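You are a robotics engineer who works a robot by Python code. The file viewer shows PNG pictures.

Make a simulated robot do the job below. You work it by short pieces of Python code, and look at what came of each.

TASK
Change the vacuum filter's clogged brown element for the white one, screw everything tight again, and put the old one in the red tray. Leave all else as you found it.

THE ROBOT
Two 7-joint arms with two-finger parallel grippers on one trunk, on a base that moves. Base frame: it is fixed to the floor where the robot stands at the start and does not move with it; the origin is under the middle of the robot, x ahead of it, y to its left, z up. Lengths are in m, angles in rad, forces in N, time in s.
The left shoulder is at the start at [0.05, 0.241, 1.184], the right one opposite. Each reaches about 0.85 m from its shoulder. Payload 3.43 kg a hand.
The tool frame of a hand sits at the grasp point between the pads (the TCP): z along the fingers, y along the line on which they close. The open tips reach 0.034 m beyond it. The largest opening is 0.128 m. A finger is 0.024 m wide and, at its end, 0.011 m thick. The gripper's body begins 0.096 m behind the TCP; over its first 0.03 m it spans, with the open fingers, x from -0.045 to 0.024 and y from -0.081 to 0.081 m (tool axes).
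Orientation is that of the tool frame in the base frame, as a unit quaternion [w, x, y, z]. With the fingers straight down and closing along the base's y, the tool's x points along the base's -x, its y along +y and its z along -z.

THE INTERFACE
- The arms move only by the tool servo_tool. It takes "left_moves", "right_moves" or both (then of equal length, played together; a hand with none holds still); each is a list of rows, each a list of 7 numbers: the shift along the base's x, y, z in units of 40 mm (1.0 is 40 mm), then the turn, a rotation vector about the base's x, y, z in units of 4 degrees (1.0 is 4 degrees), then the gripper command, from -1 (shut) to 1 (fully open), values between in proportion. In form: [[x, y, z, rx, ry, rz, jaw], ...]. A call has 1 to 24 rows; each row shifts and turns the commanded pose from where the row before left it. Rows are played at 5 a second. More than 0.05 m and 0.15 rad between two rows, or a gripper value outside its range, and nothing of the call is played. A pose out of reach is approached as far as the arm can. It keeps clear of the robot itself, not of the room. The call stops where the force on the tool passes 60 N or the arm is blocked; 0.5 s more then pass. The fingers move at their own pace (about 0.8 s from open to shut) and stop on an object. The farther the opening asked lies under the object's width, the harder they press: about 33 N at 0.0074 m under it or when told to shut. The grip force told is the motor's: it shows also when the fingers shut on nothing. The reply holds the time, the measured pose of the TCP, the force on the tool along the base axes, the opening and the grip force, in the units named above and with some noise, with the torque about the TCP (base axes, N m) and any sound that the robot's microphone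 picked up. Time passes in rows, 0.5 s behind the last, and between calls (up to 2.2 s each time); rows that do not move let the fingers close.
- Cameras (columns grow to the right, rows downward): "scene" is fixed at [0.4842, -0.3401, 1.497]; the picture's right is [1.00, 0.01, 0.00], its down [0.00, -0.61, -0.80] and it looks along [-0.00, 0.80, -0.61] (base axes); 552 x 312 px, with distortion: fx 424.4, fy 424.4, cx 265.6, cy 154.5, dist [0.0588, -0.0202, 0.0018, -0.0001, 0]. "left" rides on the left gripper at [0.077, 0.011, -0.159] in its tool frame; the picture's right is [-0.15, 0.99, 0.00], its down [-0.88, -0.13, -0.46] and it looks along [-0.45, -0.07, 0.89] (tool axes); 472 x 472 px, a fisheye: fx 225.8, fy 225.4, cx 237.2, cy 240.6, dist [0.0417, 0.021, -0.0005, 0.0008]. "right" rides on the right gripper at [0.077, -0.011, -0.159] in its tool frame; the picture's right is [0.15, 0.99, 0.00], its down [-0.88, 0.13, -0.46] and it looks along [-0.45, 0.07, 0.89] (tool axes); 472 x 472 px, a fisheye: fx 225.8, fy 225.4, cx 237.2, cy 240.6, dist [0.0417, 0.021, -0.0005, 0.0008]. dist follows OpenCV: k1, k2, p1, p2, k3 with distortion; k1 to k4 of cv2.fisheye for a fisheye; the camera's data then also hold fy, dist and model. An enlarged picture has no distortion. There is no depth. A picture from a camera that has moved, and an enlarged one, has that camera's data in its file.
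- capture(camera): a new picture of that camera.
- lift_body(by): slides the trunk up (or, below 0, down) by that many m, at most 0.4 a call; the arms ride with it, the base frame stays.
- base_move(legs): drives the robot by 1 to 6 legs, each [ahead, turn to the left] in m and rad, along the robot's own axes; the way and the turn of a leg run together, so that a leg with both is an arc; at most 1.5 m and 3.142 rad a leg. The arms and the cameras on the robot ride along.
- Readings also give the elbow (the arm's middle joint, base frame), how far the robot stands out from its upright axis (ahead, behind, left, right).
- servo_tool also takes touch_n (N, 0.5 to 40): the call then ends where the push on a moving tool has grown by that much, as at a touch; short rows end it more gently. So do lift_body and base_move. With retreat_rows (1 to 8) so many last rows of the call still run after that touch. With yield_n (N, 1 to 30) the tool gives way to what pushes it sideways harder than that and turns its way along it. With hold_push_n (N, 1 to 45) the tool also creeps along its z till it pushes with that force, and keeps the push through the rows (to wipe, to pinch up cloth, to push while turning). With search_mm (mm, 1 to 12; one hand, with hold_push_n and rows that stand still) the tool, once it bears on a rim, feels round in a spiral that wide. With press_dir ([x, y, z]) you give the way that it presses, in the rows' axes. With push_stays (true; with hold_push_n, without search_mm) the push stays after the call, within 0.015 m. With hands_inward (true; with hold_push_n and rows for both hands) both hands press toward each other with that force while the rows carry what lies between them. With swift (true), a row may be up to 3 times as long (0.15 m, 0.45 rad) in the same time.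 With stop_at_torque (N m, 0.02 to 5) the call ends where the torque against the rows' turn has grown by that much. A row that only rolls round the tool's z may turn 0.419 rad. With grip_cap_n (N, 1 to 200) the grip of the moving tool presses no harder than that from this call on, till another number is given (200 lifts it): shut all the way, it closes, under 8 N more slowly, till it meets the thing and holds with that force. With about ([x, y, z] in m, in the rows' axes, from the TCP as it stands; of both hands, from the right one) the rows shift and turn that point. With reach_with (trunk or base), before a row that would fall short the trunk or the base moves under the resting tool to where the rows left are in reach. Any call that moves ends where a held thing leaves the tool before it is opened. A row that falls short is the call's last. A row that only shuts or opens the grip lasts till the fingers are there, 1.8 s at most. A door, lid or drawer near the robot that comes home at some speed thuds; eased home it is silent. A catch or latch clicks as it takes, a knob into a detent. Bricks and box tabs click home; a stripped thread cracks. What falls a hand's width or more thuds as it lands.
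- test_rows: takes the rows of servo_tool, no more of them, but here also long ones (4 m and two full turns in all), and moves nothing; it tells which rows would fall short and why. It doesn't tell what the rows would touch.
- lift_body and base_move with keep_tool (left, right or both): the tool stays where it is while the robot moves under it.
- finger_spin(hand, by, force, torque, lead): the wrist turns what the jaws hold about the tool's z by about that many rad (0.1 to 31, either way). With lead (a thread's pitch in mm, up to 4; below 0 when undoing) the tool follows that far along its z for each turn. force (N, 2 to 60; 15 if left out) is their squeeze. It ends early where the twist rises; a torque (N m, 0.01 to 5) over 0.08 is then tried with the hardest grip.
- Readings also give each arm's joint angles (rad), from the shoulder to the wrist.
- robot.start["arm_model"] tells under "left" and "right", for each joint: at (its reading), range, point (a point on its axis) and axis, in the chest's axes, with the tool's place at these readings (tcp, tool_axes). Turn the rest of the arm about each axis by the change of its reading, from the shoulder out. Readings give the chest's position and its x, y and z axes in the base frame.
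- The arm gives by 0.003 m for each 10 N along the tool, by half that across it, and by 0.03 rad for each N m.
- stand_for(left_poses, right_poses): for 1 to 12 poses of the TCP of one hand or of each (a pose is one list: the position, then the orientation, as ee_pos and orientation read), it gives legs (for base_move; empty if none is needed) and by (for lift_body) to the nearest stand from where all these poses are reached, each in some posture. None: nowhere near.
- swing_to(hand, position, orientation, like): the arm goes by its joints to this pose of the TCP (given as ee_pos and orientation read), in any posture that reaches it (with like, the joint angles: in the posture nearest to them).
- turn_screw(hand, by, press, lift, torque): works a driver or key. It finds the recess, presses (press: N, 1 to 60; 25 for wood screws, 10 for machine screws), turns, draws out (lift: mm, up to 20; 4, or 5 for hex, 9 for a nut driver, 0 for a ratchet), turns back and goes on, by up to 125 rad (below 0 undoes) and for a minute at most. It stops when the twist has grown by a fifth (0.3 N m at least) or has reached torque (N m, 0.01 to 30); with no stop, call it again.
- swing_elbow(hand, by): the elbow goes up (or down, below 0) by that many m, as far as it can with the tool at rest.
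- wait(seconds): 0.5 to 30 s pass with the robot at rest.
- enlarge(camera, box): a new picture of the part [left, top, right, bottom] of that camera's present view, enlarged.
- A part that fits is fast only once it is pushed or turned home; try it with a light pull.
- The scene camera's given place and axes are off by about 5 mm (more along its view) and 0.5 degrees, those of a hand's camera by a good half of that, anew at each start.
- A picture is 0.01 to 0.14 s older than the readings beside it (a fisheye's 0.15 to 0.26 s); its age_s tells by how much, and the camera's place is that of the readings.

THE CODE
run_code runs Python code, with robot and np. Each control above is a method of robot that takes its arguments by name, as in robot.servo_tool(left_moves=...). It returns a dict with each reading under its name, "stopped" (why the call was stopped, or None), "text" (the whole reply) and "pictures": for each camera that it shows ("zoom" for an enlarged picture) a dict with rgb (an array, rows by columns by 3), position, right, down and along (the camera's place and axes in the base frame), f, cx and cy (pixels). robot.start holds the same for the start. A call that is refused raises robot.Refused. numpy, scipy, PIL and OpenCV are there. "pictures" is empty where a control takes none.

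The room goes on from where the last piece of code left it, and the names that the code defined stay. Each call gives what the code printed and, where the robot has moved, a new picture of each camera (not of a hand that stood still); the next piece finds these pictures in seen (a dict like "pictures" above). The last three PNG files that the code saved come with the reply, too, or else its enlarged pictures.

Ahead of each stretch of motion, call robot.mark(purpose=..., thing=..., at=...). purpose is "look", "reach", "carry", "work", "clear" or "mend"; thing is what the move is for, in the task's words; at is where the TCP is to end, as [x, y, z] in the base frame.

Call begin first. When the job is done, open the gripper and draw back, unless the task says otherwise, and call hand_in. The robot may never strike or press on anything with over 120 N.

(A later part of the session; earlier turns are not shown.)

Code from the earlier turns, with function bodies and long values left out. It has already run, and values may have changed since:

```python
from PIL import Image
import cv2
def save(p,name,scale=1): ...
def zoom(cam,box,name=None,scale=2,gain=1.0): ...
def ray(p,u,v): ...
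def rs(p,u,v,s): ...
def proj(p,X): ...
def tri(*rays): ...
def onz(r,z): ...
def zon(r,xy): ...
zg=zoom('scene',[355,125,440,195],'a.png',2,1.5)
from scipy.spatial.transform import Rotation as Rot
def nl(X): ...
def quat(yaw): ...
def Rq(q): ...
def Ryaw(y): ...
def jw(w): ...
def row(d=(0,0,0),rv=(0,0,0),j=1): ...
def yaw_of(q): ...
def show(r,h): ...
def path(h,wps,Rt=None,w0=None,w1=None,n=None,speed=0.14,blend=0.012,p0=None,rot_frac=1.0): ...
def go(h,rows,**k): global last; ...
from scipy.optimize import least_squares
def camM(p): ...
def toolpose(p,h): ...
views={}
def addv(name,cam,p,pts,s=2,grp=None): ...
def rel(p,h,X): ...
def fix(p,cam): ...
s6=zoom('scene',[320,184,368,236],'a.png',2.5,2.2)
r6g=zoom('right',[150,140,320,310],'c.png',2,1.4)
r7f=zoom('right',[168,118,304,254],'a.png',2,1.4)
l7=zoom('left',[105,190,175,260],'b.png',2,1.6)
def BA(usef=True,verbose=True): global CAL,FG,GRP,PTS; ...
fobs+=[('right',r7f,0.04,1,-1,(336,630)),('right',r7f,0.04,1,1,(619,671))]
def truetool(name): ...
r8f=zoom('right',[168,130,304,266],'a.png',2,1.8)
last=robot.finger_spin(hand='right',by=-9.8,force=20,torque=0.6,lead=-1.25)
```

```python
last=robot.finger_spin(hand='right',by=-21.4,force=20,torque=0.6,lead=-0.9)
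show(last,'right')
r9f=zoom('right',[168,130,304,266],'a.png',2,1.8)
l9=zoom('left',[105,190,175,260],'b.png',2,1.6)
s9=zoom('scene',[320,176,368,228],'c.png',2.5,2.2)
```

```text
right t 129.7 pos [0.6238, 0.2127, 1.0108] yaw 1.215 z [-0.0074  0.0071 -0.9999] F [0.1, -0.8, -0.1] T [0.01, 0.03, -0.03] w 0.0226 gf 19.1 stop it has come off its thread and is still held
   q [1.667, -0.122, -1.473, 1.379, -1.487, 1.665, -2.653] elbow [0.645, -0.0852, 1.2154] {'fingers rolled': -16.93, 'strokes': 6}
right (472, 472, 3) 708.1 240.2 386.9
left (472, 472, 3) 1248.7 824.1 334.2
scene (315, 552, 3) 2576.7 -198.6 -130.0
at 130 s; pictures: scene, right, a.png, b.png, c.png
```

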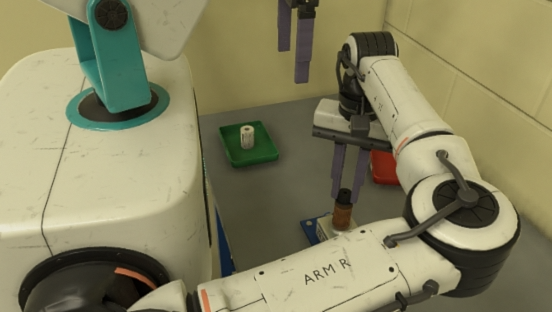

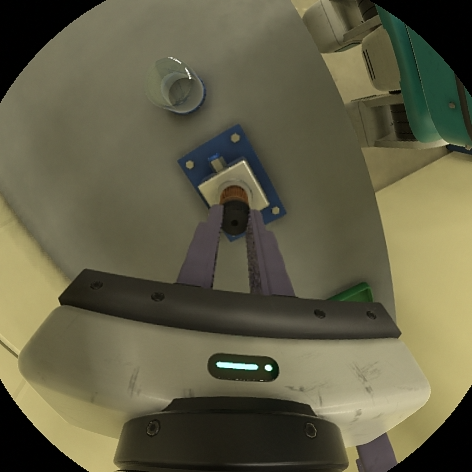

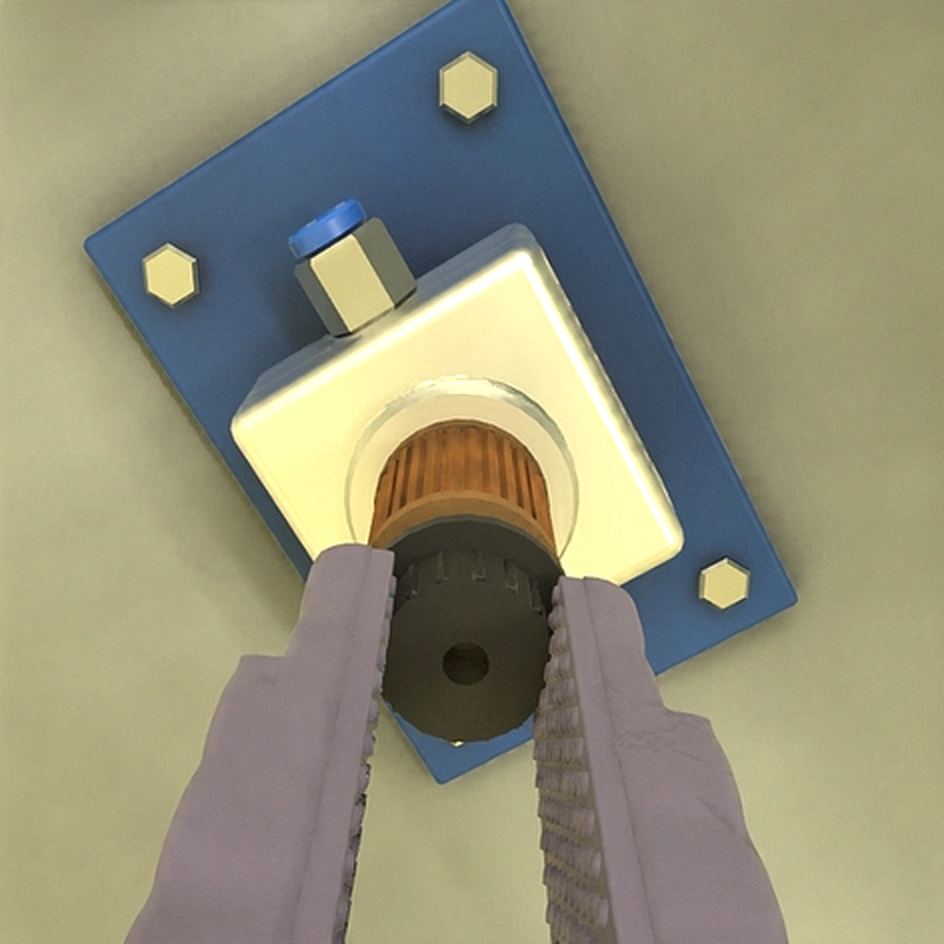

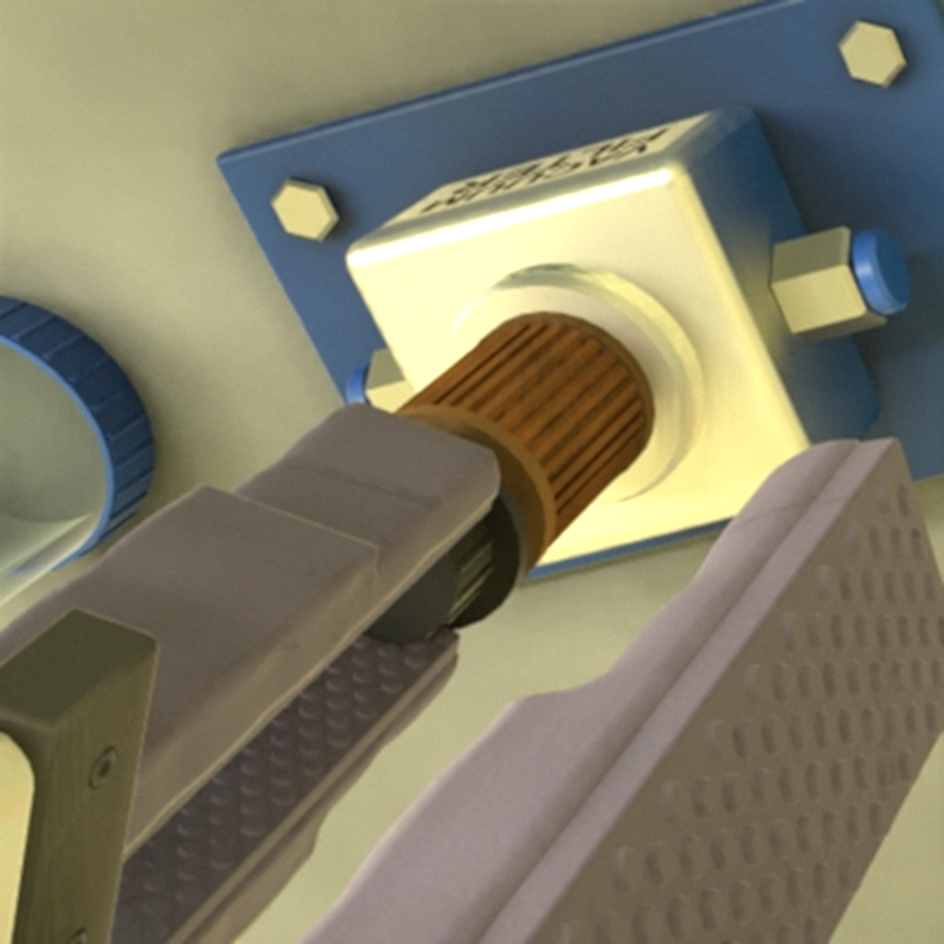

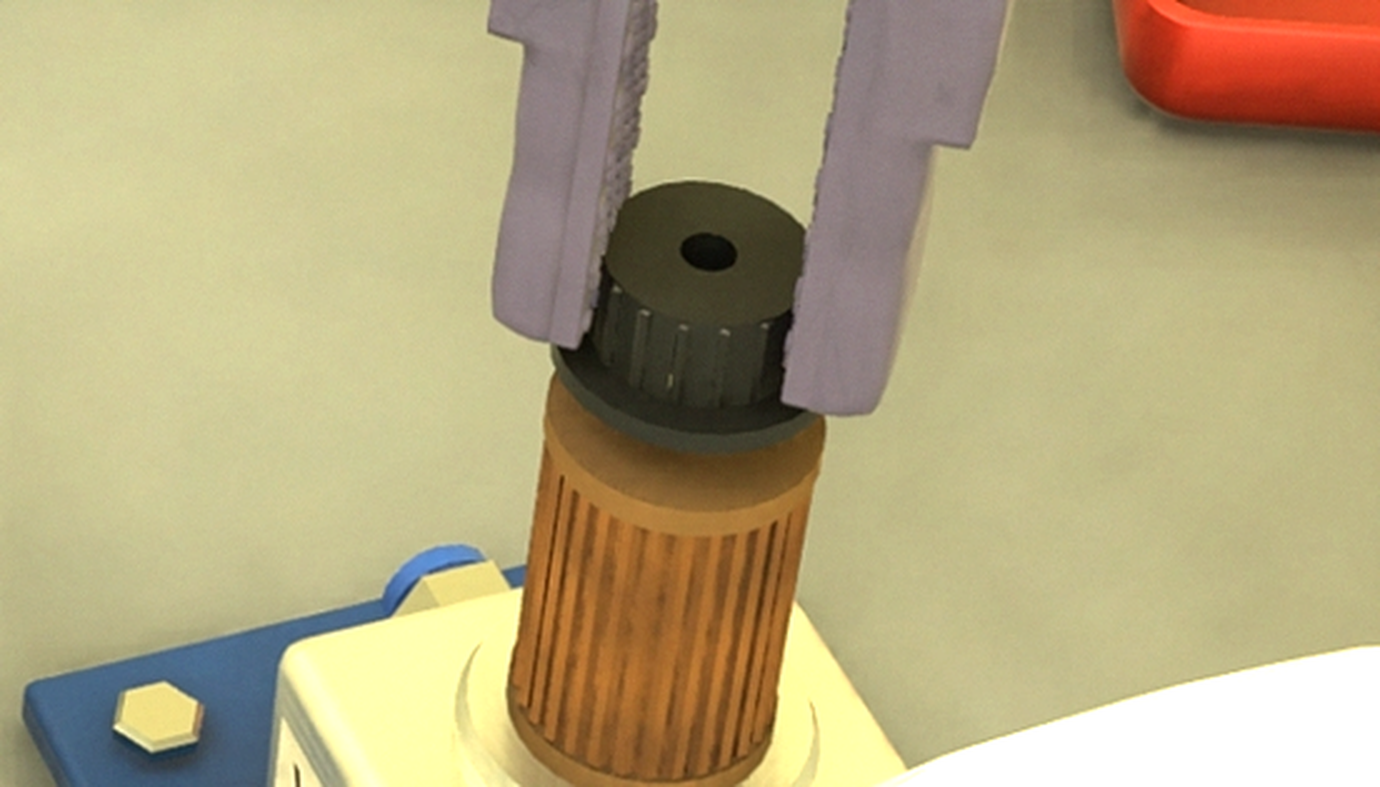

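```python
stN1=last; rN1=r9f; sN1=s9
addv('r8f','right',r8f,dict(A=(634,133),B=(147,457.5),D=(798.5,447),N=(465.5,666.5)),2,'r8')
addv('rN1','right',rN1,dict(B=(468.5,87.5),C=(171,275),A=(724,584)),2,'rN1')
BA()
print(truetool('rN1'),truetool('r8f'))
def fixg(p,cam,g=None):
    c=CAL[cam]+(GRP[g] if g else 0); M=camM(p); q=dict(p); q['position']=p['position']+M@c[:3]; M2=M@Rot.from_rotvec(c[3:]).as_matrix()
    q['right'],q['down'],q['along']=M2.T; return q
cs=[onz(rs(fixg(zg,'scene','s'),u,v,2),0.868) for u,v in [(292,110),(724,137),(835,500),(345,472)]]
print(np.round(cs,3),np.mean(cs,0))
p0=np.array(last['left_ee_pos']);pr=np.array(last['right_ee_pos'])
def rows_of(p0,wps,j=1):
    P=np.vstack([p0]+wps); return [row(d,j=j) for d in np.diff(P,axis=0)]
for tray in ([0.79,0.46],[0.775,0.445]):
    Lw=[p0,p0,[0.6235,0.2123,1.03],[0.6235,0.2123,0.962],[0.6235,0.2123,1.045],tray+[0.97],tray+[0.90],tray+[0.97],[0.437,0.5357,0.97],[0.437,0.5357,0.90],[0.437,0.5357,0.97],[0.6235,0.2123,1.04],[0.6235,0.2123,0.962]]
    Rw=[pr+[0,0,0.03]]+[[0.70,0.02,1.04]]*(len(Lw)-1)
    print(tray,robot.test_rows(left_moves=rows_of(p0,Lw),right_moves=rows_of(pr,Rw,-1))['text'])
Image.fromarray(seen['scene']['rgb']).save('a.png')
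```

```text
cost 27.699518987062483 268 max 3.7965573900262832 fg [-0.0006  0.0005  0.0003]
A [0.5706 0.2589 0.8588] [0.0006 0.0005 0.0016]
B [0.6071 0.1444 0.8588] [0.0006 0.0005 0.0016]
C [0.676  0.1663 0.8589] [0.0007 0.0005 0.0017]
D [0.6396 0.2808 0.8588] [0.0006 0.0006 0.0016]
F1 [0.6046 0.1975 0.9856] [0.0008 0.0007 0.0021]
F2 [0.6214 0.2356 0.9837] [0.0008 0.0006 0.0019]
F3 [0.6259 0.1894 0.9868] [0.0009 0.0008 0.0022]
N [0.6235 0.2124 0.9759] [0.0006 0.0005 0.0015]
T [0.6233 0.2125 0.9722] [0.0006 0.0005 0.0015]
W [0.4368 0.5357 0.9021] [0.0009 0.0011 0.0019]
scene [-0.0019  0.0014 -0.0012 -0.0041  0.0048  0.0033]
left [-0.001  -0.0019 -0.0067 -0.0016 -0.0023 -0.0037]
right [ 0.0018  0.0007 -0.0007 -0.0017  0.0015  0.0006]
centre [0.6234 0.2126 0.8588]
(array([0.62286932, 0.21195886, 1.012612  ]), array([[-0.3456865 , -0.93825656, -0.00831493],
       [-0.93835853,  0.34567065,  0.00669041],
       [-0.00346237,  0.01010509, -0.99988538]])) (array([0.62280354, 0.2127548 , 1.00130605]), array([[-0.92234289,  0.38646013,  0.00120692],
       [ 0.38646155,  0.92229721, -0.00447362],
       [-0.00280872, -0.00364219, -1.000074  ]]))
[[0.745 0.549 0.868]
 [0.864 0.535 0.868]
 [0.848 0.38  0.868]
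 [0.728 0.391 0.868]] [0.79659985 0.46368576 0.868     ]
[0.79, 0.46] left hand would fall short: row 4, 6, 7, 8, 13 (row 4: joint 1, 2 at its end (1 is at the shoulder); short by 0.011 m and 0.0 rad; no clear posture reaches the last pose from here; it does with the base 0.1 m ahead and 0.0 to the left and the trunk moved by -0.15; it does with the tool turned by [-0.506, -0.105, 0.0] rad about the base axes; with reach_with the robot looks for a place from which the rows are in reach)
[0.775, 0.445] left hand would fall short: row 4, 7, 8, 13 (row 4: joint 1, 2 at its end (1 is at the shoulder); short by 0.011 m and 0.0 rad; no clear posture reaches the last pose from here; it does with the base 0.1 m ahead and 0.0 to the left and the trunk moved by -0.15; it does with the tool turned by [-0.506, -0.105, 0.0] rad about the base axes; with reach_with the robot looks for a place from which the rows are in reach)
at 130 s; pictures: scene, a.png
```

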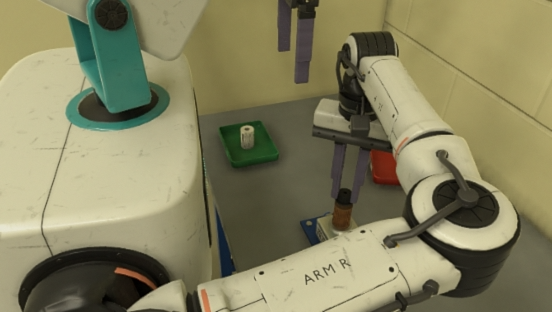

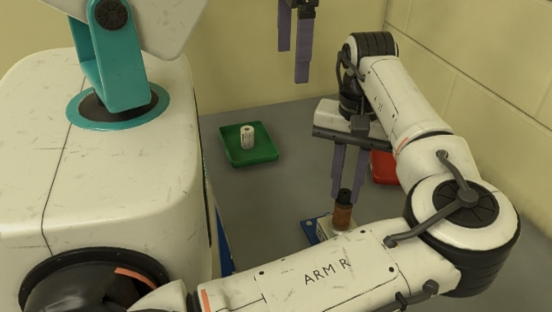

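```python
AM=robot.start['arm_model']
def fk(h,q,st=None):
    st=st or last; m=AM[h]; Rm=np.eye(3); t=np.zeros(3); pts=[]
    for i in range(7):
        p=np.array(m['point'][i]);a=np.array(m['axis'][i]);a/=np.linalg.norm(a)
        pts.append(Rm@p+t); Ri=cv2.Rodrigues(a*(q[i]-m['at'][i]))[0]
        t=t+Rm@(p-Ri@p); Rm=Rm@Ri
    C=np.array(st['chest axes']).T; c=np.array(st['chest position'])
    return C@(Rm@np.array(m['tcp'])+t)+c, C@Rm@np.array(m['tool_axes']).T, np.array(pts)@C.T+c
print(fk('right',last['right_joint angles'])[0],last['right_ee_pos'])
def ik(h,pos,R,q0,ez=None):
    rg=np.array(AM[h]['range'])
    def f(q):
        p,M,pts=fk(h,q); r=list((p-pos)*100)+list(Rot.from_matrix(M@R.as_matrix().T).as_rotvec()*30)+list((q-q0)*0.01)
        if ez: r.append((pts[3][2]-ez)*3)
        return r
    s=least_squares(f,np.array(q0,float),bounds=(rg[:,0]+.03,rg[:,1]-.03)); return s.x,np.linalg.norm(s.fun[:3])/100
qn=np.array(last['left_joint angles'])
for yaw in (0.19,-0.2):
  for ez in (1.27,1.33):
    q,e=ik('left',np.array([0.6235,0.2124,1.05]),Ryaw(yaw),[1.7,0.6,-1.5,1.8,1.7,-1.6,0.7],ez); print(yaw,ez,q.round(3),round(e,4))
    if yaw==0.19:
      for u in np.linspace(0,1,9):
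        p,M,pts=fk('left',qn+(q-qn)*u); print('    ',p.round(3),M[:,2].round(2),nl(pts[3]))
for P in ([0.6235,0.2124,0.962],[0.79,0.46,0.90],[0.437,0.5357,0.90]):
    q,e=ik('left',np.array(P),Ryaw(0.19),[1.7,0.6,-1.5,1.8,1.7,-1.6,0.7],1.15); print(P,q.round(2),round(e,4),nl(fk('left',q)[2][3]))
```

```text
[0.62380897 0.21358599 1.0115782 ] [0.6238, 0.2127, 1.0108]
0.19 1.27 [ 1.903  0.604 -1.618  1.943  1.877 -1.604  1.335] 0.0
     [0.532 0.409 1.171] [-0.  0. -1.] [0.4   0.424 1.367]
     [0.518 0.45  1.154] [ 0.09 -0.14 -0.99] [0.366 0.461 1.315]
     [0.519 0.46  1.123] [ 0.15 -0.29 -0.95] [0.36  0.483 1.254]
     [0.538 0.439 1.091] [ 0.16 -0.43 -0.89] [0.382 0.488 1.196]
     [0.567 0.393 1.07 ] [ 0.12 -0.52 -0.85] [0.427 0.477 1.157]
     [0.593 0.332 1.061] [ 0.04 -0.54 -0.84] [0.485 0.45  1.144]
     [0.609 0.272 1.058] [-0.03 -0.46 -0.89] [0.541 0.412 1.162]
     [0.616 0.228 1.054] [-0.05 -0.27 -0.96] [0.584 0.365 1.207]
     [0.624 0.212 1.05 ] [-0. -0. -1.] [0.602 0.314 1.27 ]
0.19 1.33 [ 2.161  0.561 -1.918  1.943  2.031 -1.394  1.25 ] 0.0
     [0.532 0.409 1.171] [-0.  0. -1.] [0.4   0.424 1.367]
     [0.52  0.448 1.154] [ 0.11 -0.17 -0.98] [0.363 0.463 1.313]
     [0.526 0.451 1.124] [ 0.19 -0.35 -0.92] [0.358 0.485 1.249]
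     [0.551 0.419 1.096] [ 0.2  -0.51 -0.84] [0.385 0.488 1.192]
     [0.582 0.361 1.082] [ 0.14 -0.61 -0.78] [0.437 0.474 1.159]
     [0.603 0.292 1.077] [ 0.04 -0.62 -0.78] [0.498 0.444 1.159]
     [0.611 0.231 1.072] [-0.04 -0.52 -0.85] [0.551 0.404 1.193]
     [0.613 0.2   1.06 ] [-0.06 -0.3  -0.95] [0.581 0.356 1.255]
     [0.624 0.212 1.05 ] [-0.  0. -1.] [0.579 0.305 1.33 ]
-0.2 1.27 [ 1.903  0.604 -1.618  1.943  1.877 -1.604  0.945] 0.0
-0.2 1.33 [ 2.161  0.561 -1.918  1.943  2.031 -1.394  0.86 ] 0.0
[0.6235, 0.2124, 0.962] [ 1.43  0.6  -1.36  2.    1.52 -1.73  1.38] 0.0 [0.614 0.312 1.15 ]
[0.79, 0.46, 0.9] [ 1.43  0.62 -1.46  0.96  1.46 -1.53  0.33] 0.0 [0.612 0.317 1.15 ]
[0.437, 0.5357, 0.9] [ 1.9   1.89 -2.01  2.18  1.42 -1.53  0.31] 0.0 [0.295 0.488 1.15 ]
at 130 s; pictures: none, as the robot has not moved
```

```python
robot.mark(purpose='carry',thing="nut, held aside",at=[0.70,0.02,1.04])
p=np.array(last['right_ee_pos'])
go('right',path('right',[[p[0],p[1],1.045],[0.70,0.02,1.04]],None,0.0175,0.0175,n=11,blend=0.008))
stN2=last
if not last['stopped'] and last['right_grip_width']>0.021:
    robot.mark(purpose='reach',thing="clogged brown element",at=[0.6235,0.2124,0.962])
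    last=robot.swing_to(hand='left',position=[0.6235,0.2124,1.04],orientation=quat(0.19),like=[1.9,0.604,-1.618,1.943,1.877,-1.604,1.335])
    show(last,'left')
stL1=last
l10=zoom('left',[168,118,304,254],'a.png',2,1.4)
s10=zoom('scene',[320,176,368,228],'b.png',2.5,2.0)
```

```text
right t 132.3 pos [0.6991, 0.0189, 1.0419] yaw 1.215 z [-0.009   0.0059 -0.9999] F [0.5, 0.4, -0.4] T [0.03, -0.01, 0.0] w 0.0226 gf 19.5 stop None
   q [1.66, 0.489, -1.386, 1.766, -1.438, 1.772, -2.866] elbow [0.6609, -0.2728, 1.2151] {"right joints allow a turn about the tool's z of": [5.934, 0.0]}
left t 139.2 pos [0.6239, 0.2122, 1.0406] yaw 0.194 z [-2.e-04  2.e-03 -1.e+00] F [-1.0, -0.3, 0.4] T [-0.01, 0.01, 0.02] w 0.1279 gf 0.1 stop None
   q [1.845, 0.606, -1.583, 1.951, 1.834, -1.625, 1.351] elbow [0.4833, 0.4823, 1.2543] {}
left (472, 472, 3) 696.1 240.3 427.9
scene (315, 552, 3) 2576.7 -198.6 -130.0
at 139 s; pictures: scene, right, left, a.png, b.png
```

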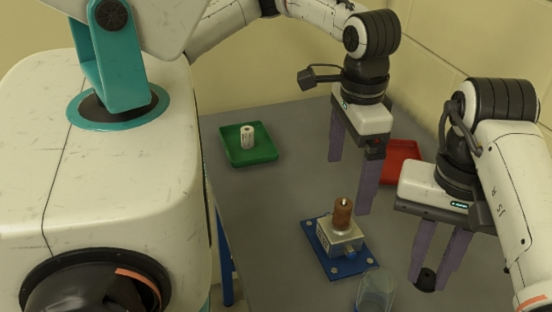

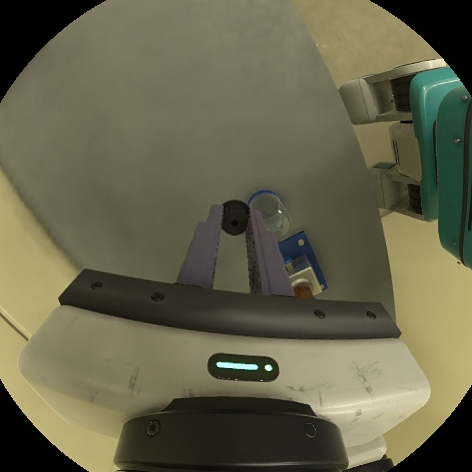

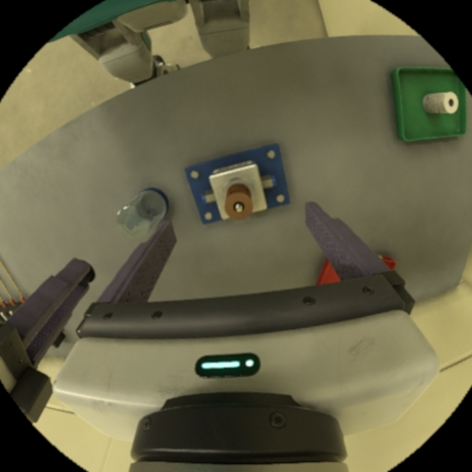

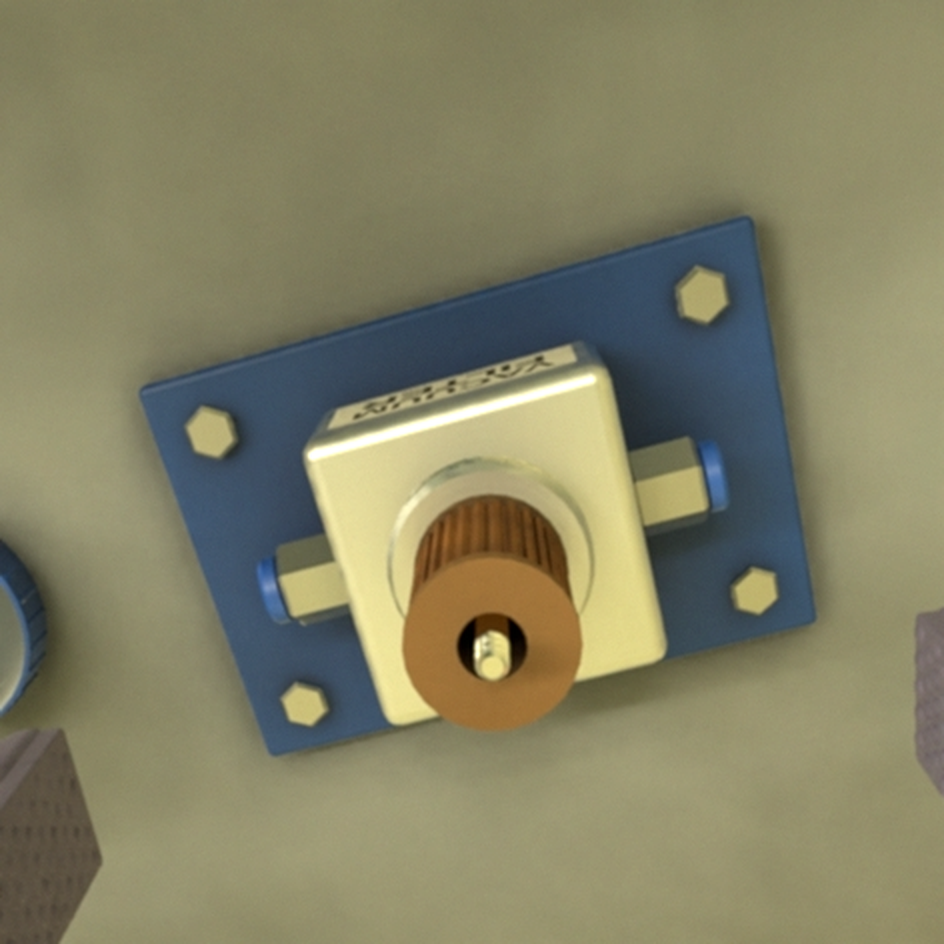

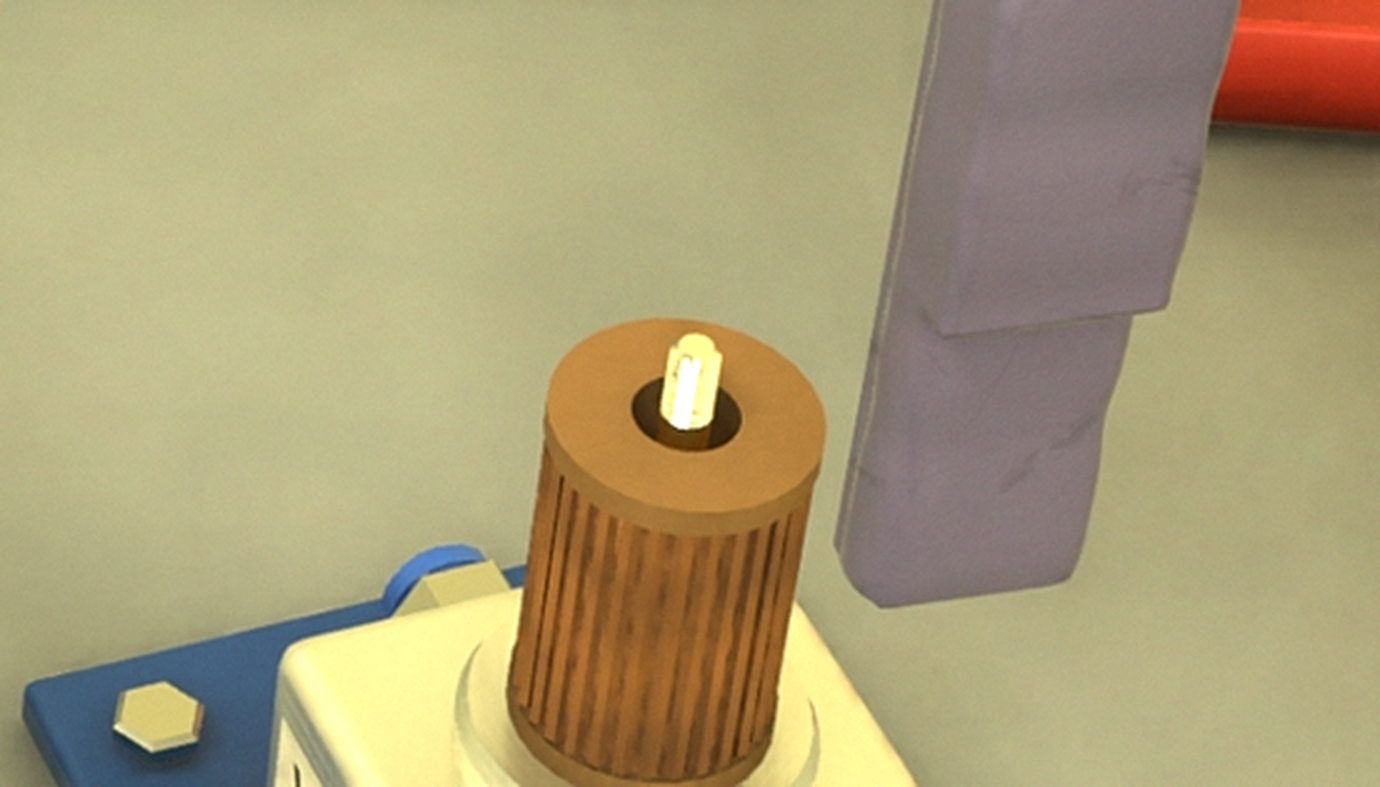

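```python
addv('l10','left',l10,dict(A=(703,295),B=(210.5,432),C=(304,705),D=(755,592),T=(492,667),E=(492.5,645)),2,'l10')
addv('s10','scene',s10,dict(T=(696,346),E=(686.5,412.5)),2.5,'s')
fobs+=[('left',l10,0.1279,1,-1,(61,730)),('left',l10,0.1279,-1,-1,(103,860)),('left',l10,0.1279,1,1,(917,614))]
BA(); print(truetool('l10'))
p0=np.array(last['left_ee_pos'])
tray=[0.79,0.46]
Lw=[[0.6235,0.2123,0.962],[0.6235,0.2123,1.045],tray+[0.97],tray+[0.90],tray+[0.97],[0.437,0.5357,0.97],[0.437,0.5357,0.90],[0.437,0.5357,0.97],[0.6235,0.2123,1.04],[0.6235,0.2123,0.962]]
print(robot.test_rows(left_moves=rows_of(p0,Lw))['text'])
l10w=zoom('left',[415,78,467,130],'a.png',2)
```

```text
cost 32.66507159950712 296 max 3.8155445325548323 fg [-0.0006  0.0005  0.0003]
A [0.5707 0.2589 0.859 ] [0.0006 0.0005 0.0016]
B [0.6072 0.1444 0.859 ] [0.0006 0.0005 0.0016]
C [0.676  0.1663 0.8591] [0.0006 0.0005 0.0016]
D [0.6396 0.2808 0.859 ] [0.0006 0.0005 0.0016]
E [0.6235 0.2127 0.96  ] [0.0006 0.0005 0.0016]
F1 [0.6045 0.1976 0.9858] [0.0008 0.0007 0.002 ]
F2 [0.6213 0.2357 0.9839] [0.0008 0.0006 0.0019]
F3 [0.6258 0.1896 0.987 ] [0.0009 0.0008 0.0022]
N [0.6234 0.2125 0.9761] [0.0006 0.0004 0.0015]
T [0.6234 0.2126 0.9718] [0.0006 0.0004 0.0015]
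W [0.4369 0.5355 0.9022] [0.0009 0.0011 0.0019]
scene [-0.0026  0.0004 -0.0013 -0.005   0.0056  0.0029]
left [-0.0009 -0.002  -0.0063 -0.0018 -0.0027 -0.0041]
right [ 0.0019  0.0004 -0.0008 -0.0027  0.0011  0.0006]
centre [0.6234 0.2126 0.859 ]
(array([0.6237503 , 0.21225694, 1.04004998]), array([[-9.81356286e-01, -1.92121792e-01, -1.25199822e-03],
       [-1.92077072e-01,  9.81378419e-01,  2.71624160e-03],
       [ 6.18431304e-04,  2.97573614e-03, -1.00000558e+00]]))
every row is in reach
left (472, 472, 3) 315.7 -205.2 676.7
at 139 s; pictures: scene, a.png
```

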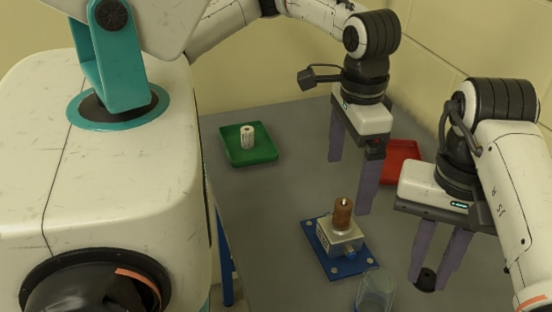

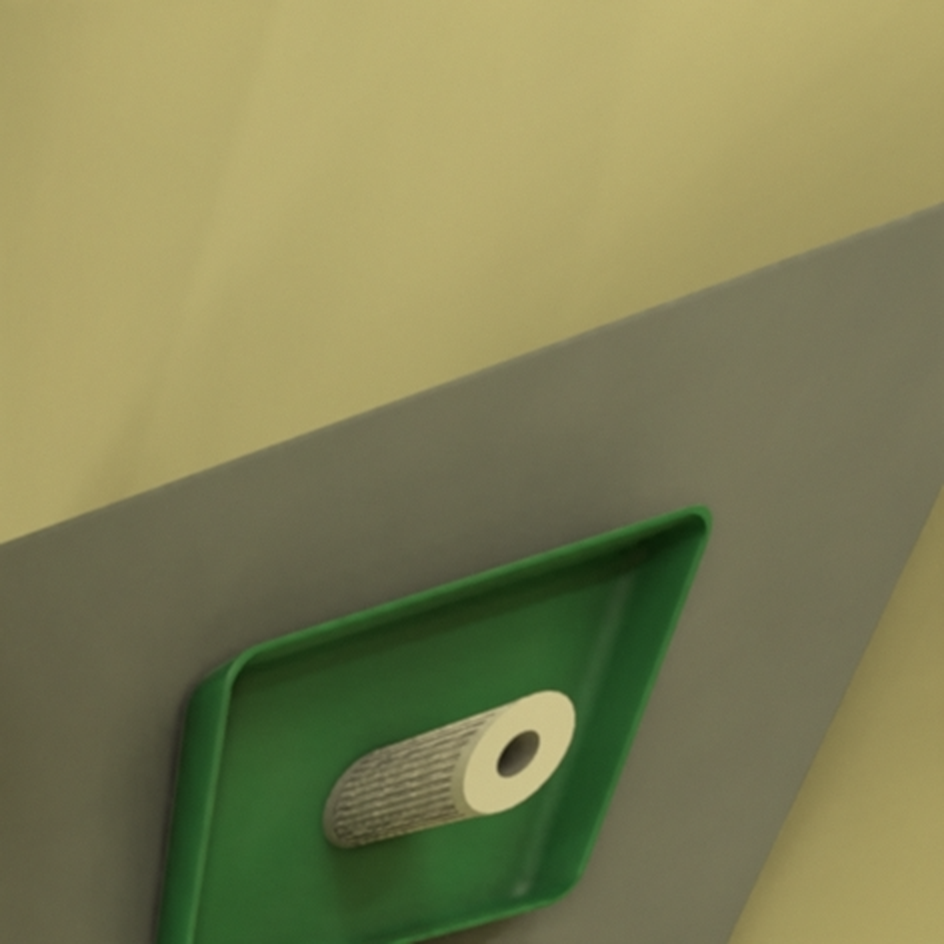

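```python
addv('l10w','left',l10w,dict(W=(518,753.5)),2,'l10')
rows=path('left',[[0.6236,0.2125,0.959]],None,0.128,0.048,n=6)
go('left',rows)
if not last['stopped'] and np.linalg.norm(np.array(last['left_ee_pos'][:2])-[0.6236,0.2125])<0.003:
    go('left',[row(j=jw(0.022))],grip_cap_n=12)
stL2=last
l11=zoom('left',[160,140,320,300],'a.png',2,1.4)
```

```text
left t 140.7 pos [0.6247, 0.2121, 0.9594] yaw 0.190 z [-0.0058 -0.0026 -1.    ] F [0.0, -0.3, 0.1] T [-0.01, 0.02, -0.01] w 0.0476 gf 0.1 stop None
   q [1.712, 0.614, -1.696, 1.995, 1.663, -1.484, 1.368] elbow [0.4935, 0.4811, 1.2207] {"left joints allow a turn about the tool's z of": [4.363, -1.571]}
left t 142.7 pos [0.6247, 0.2122, 0.9593] yaw 0.190 z [-0.0038 -0.0024 -1.    ] F [0.5, 0.1, -0.1] T [0.01, 0.03, -0.05] w 0.0322 gf 9.3 stop None
   q [1.712, 0.616, -1.696, 1.997, 1.662, -1.482, 1.368] elbow [0.4935, 0.4811, 1.2207] {'left_mean force': [-0.11, 0.03, 0.17], 'right_mean force': [0.03, 0.05, -0.02], "left joints allow a turn about the tool's z of": [4.363, -1.571]}
left (472, 472, 3) 603.6 227.0 300.3
at 143 s; pictures: scene, left, a.png
```

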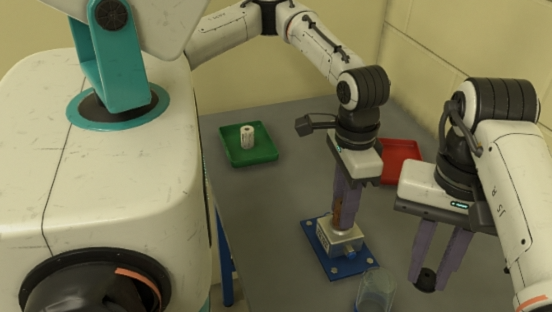

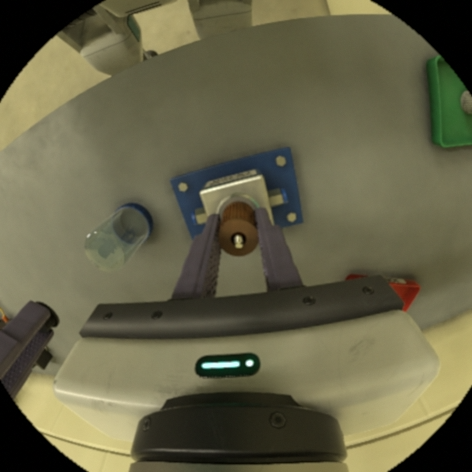

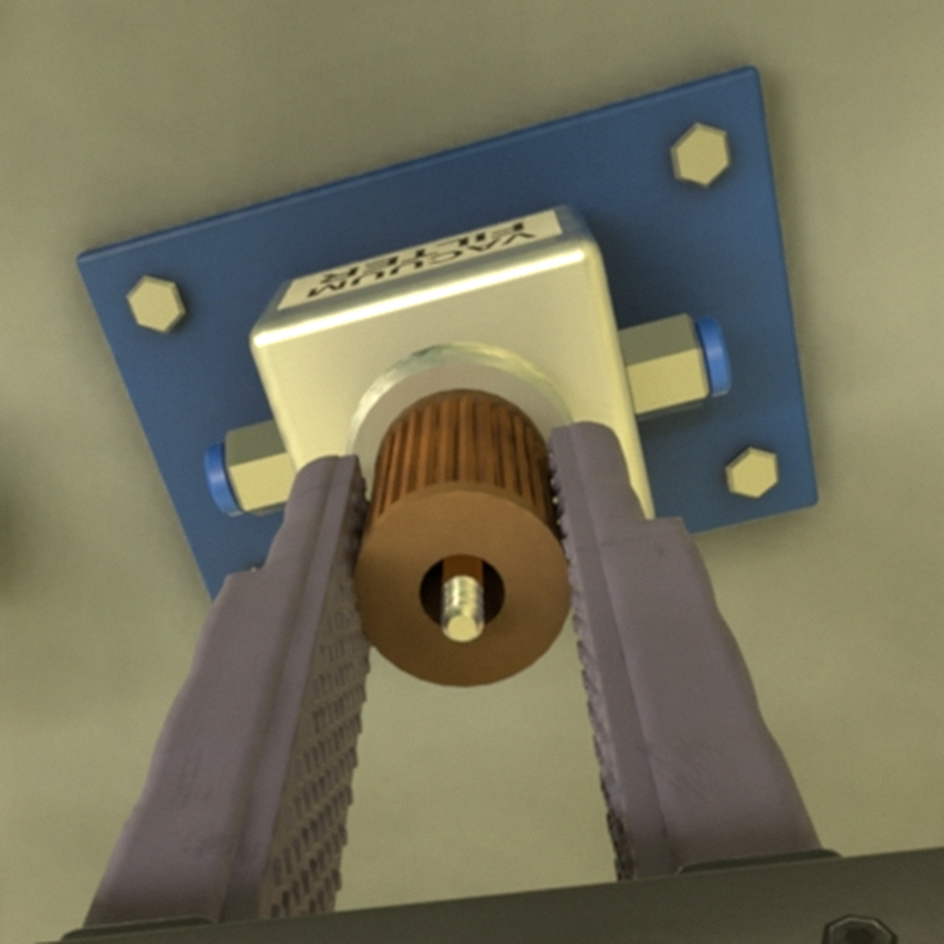

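```python
addv('l11','left',l11,dict(A=(701,154),B=(156,304),D=(752,473),T=(462.5,626)),2,'l11')
robot.mark(purpose='carry',thing="clogged brown element",at=[0.79,0.46,0.902])
p=np.array(last['left_ee_pos'])
go('left',path('left',[[p[0],p[1],1.05],[0.76,0.415,1.0],[0.79,0.46,0.955],[0.79,0.46,0.911]],None,0.022,0.022,n=21,blend=0.01))
if not last['stopped']:
    go('left',[row([0,0,-0.003],j=jw(0.022))]*8,touch_n=2.5)
l12=zoom('left',[160,140,320,300],'a.png',2,1.4)
s12=zoom('scene',[320,188,368,240],'b.png',2.5,1.5)
```

```text
left t 147.2 pos [0.7896, 0.4595, 0.9096] yaw 0.190 z [ 0.  0. -1.] F [0.7, -0.3, -0.3] T [0.01, 0.03, 0.06] w 0.0322 gf 9.5 stop None
   q [1.562, 0.628, -1.698, 0.977, 1.637, -1.457, 0.347] elbow [0.4918, 0.4861, 1.1785] {"left joints allow a turn about the tool's z of": [3.316, -2.618]}
left t 148.7 pos [0.7894, 0.4591, 0.9009] yaw 0.190 z [ 0.  0. -1.] F [-0.2, -0.3, -0.6] T [0.0, 0.01, -0.02] w 0.0322 gf 10.2 stop stopped in row 5 (left hand): the force on the tool changed by as much as was asked; the commanded pose now lies on the row's line, as far along as the tool got
   q [1.541, 0.621, -1.695, 0.967, 1.63, -1.442, 0.342] elbow [0.4957, 0.4821, 1.1737] {"left joints allow a turn about the tool's z of": [3.316, -2.618], 'stopped in row 5 (left hand)': "the force on the tool changed by as much as was asked; the commanded pose now lies on the row's line, as far along as the tool got"}
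left (472, 472, 3) 603.6 227.0 300.3
scene (315, 552, 3) 2576.7 -198.4 -202.6
at 149 s; pictures: scene, left, a.png, b.png
```

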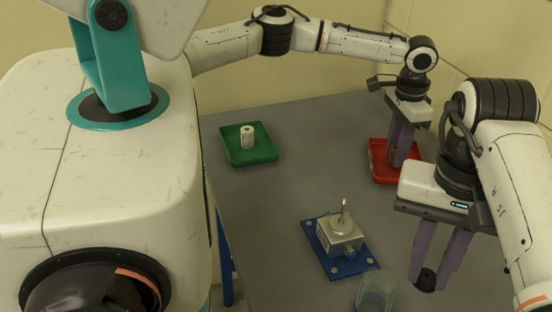

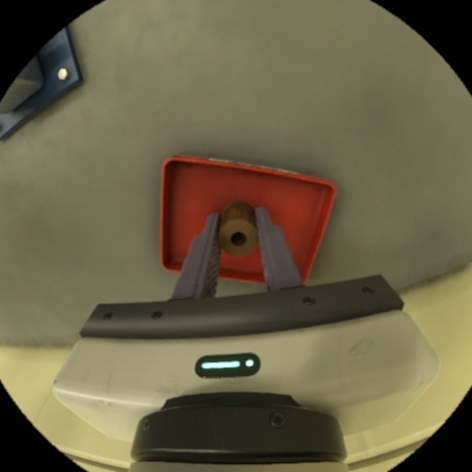

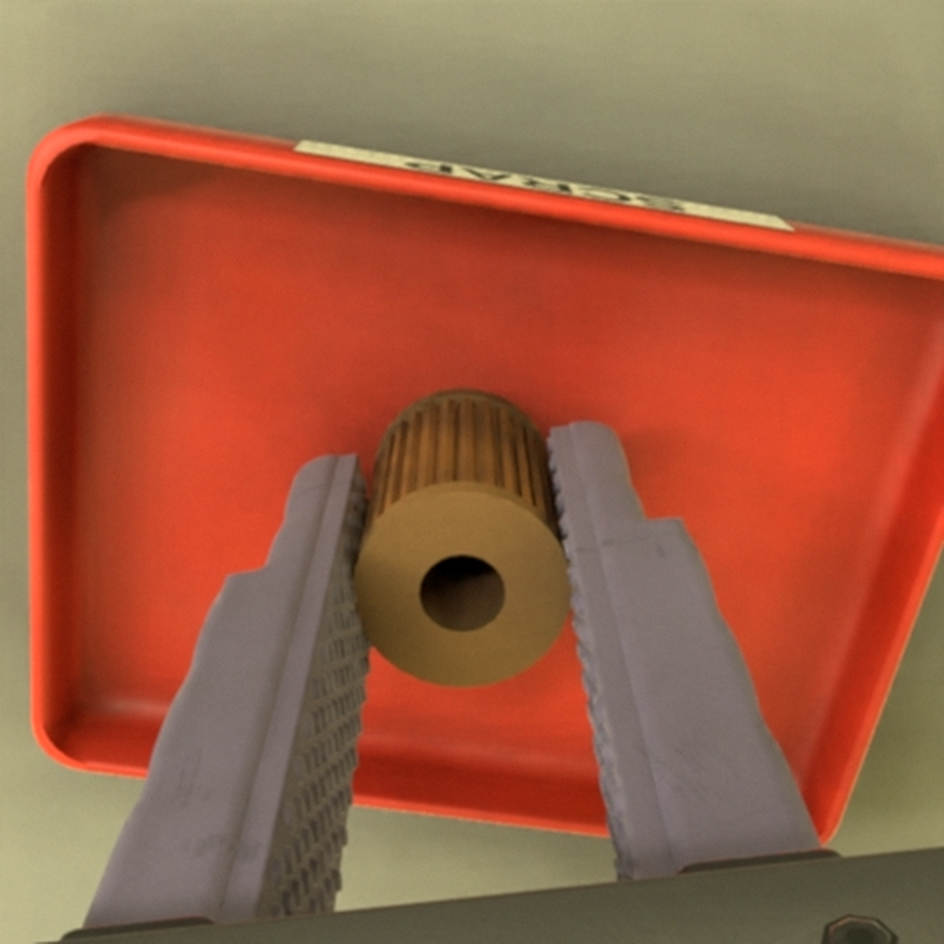

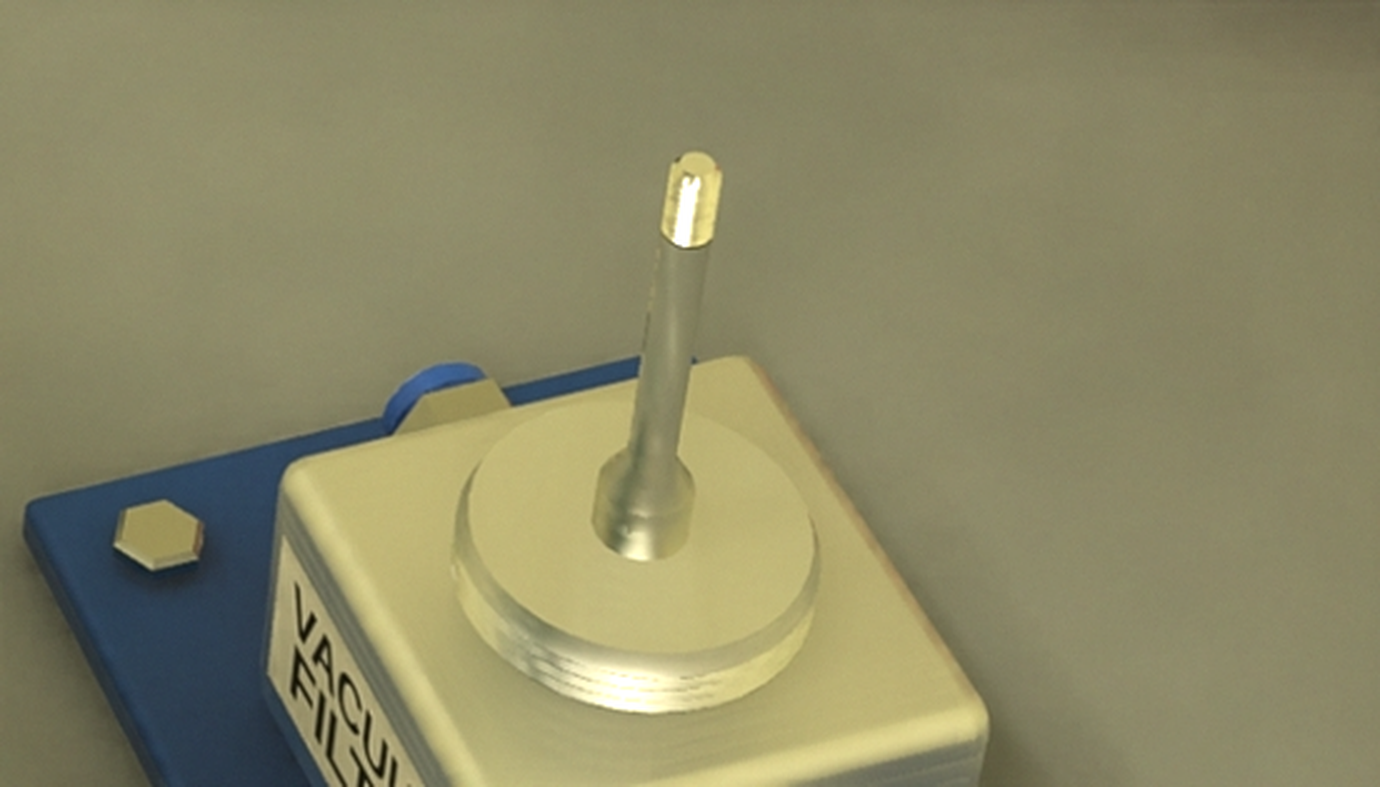

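```python
BA(verbose=False); Wp=PTS['W'];print(Wp,truetool('l11')[0])
robot.mark(purpose='clear',thing="clogged brown element",at=[0.79,0.46,0.96])
go('left',[row(j=jw(0.054))])
robot.mark(purpose='reach',thing="white element",at=[float(Wp[0]),float(Wp[1]),0.901])
p=np.array(last['left_ee_pos'])
rows=path('left',[[p[0],p[1],0.972],[Wp[0]+0.02,Wp[1]-0.004,0.972],[Wp[0],Wp[1],0.952]],None,0.054,0.054,n=15,blend=0.01)
print(robot.test_rows(left_moves=rows)['text'])
go('left',rows)
l13=zoom('left',[160,140,320,300],'a.png',2,1.2)
s13=zoom('scene',[220,100,280,160],'b.png',2.5,1.5)
```

```text
[0.43679996 0.53576128 0.9021772 ] [0.62388092 0.21289779 0.95872076]
left t 149.5 pos [0.7881, 0.4574, 0.901] yaw 0.190 z [ 0.  0. -1.] F [-0.6, -0.6, 1.4] T [-0.01, 0.0, -0.01] w 0.0541 gf 0.1 stop None
   q [1.541, 0.627, -1.695, 0.976, 1.63, -1.442, 0.346] elbow [0.4932, 0.4872, 1.1737] {'left_mean force': [0.07, 0.01, -0.12], 'right_mean force': [0.11, 0.12, -0.01], "left joints allow a turn about the tool's z of": [3.316, -2.618]}
every row is in reach
left t 152.9 pos [0.4368, 0.5393, 0.9513] yaw 0.190 z [ 0.0022 -0.0018 -1.    ] F [0.3, -0.5, -0.4] T [0.03, 0.01, -0.02] w 0.0541 gf 0.1 stop None
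   q [1.719, 1.871, -1.674, 2.18, 1.557, -1.627, 0.309] elbow [0.1375, 0.5553, 1.1717] {"left joints allow a turn about the tool's z of": [3.316, -2.618]}
left (472, 472, 3) 603.6 227.0 300.3
scene (315, 552, 3) 2224.8 357.5 285.6
at 153 s; pictures: scene, left, a.png, b.png
```

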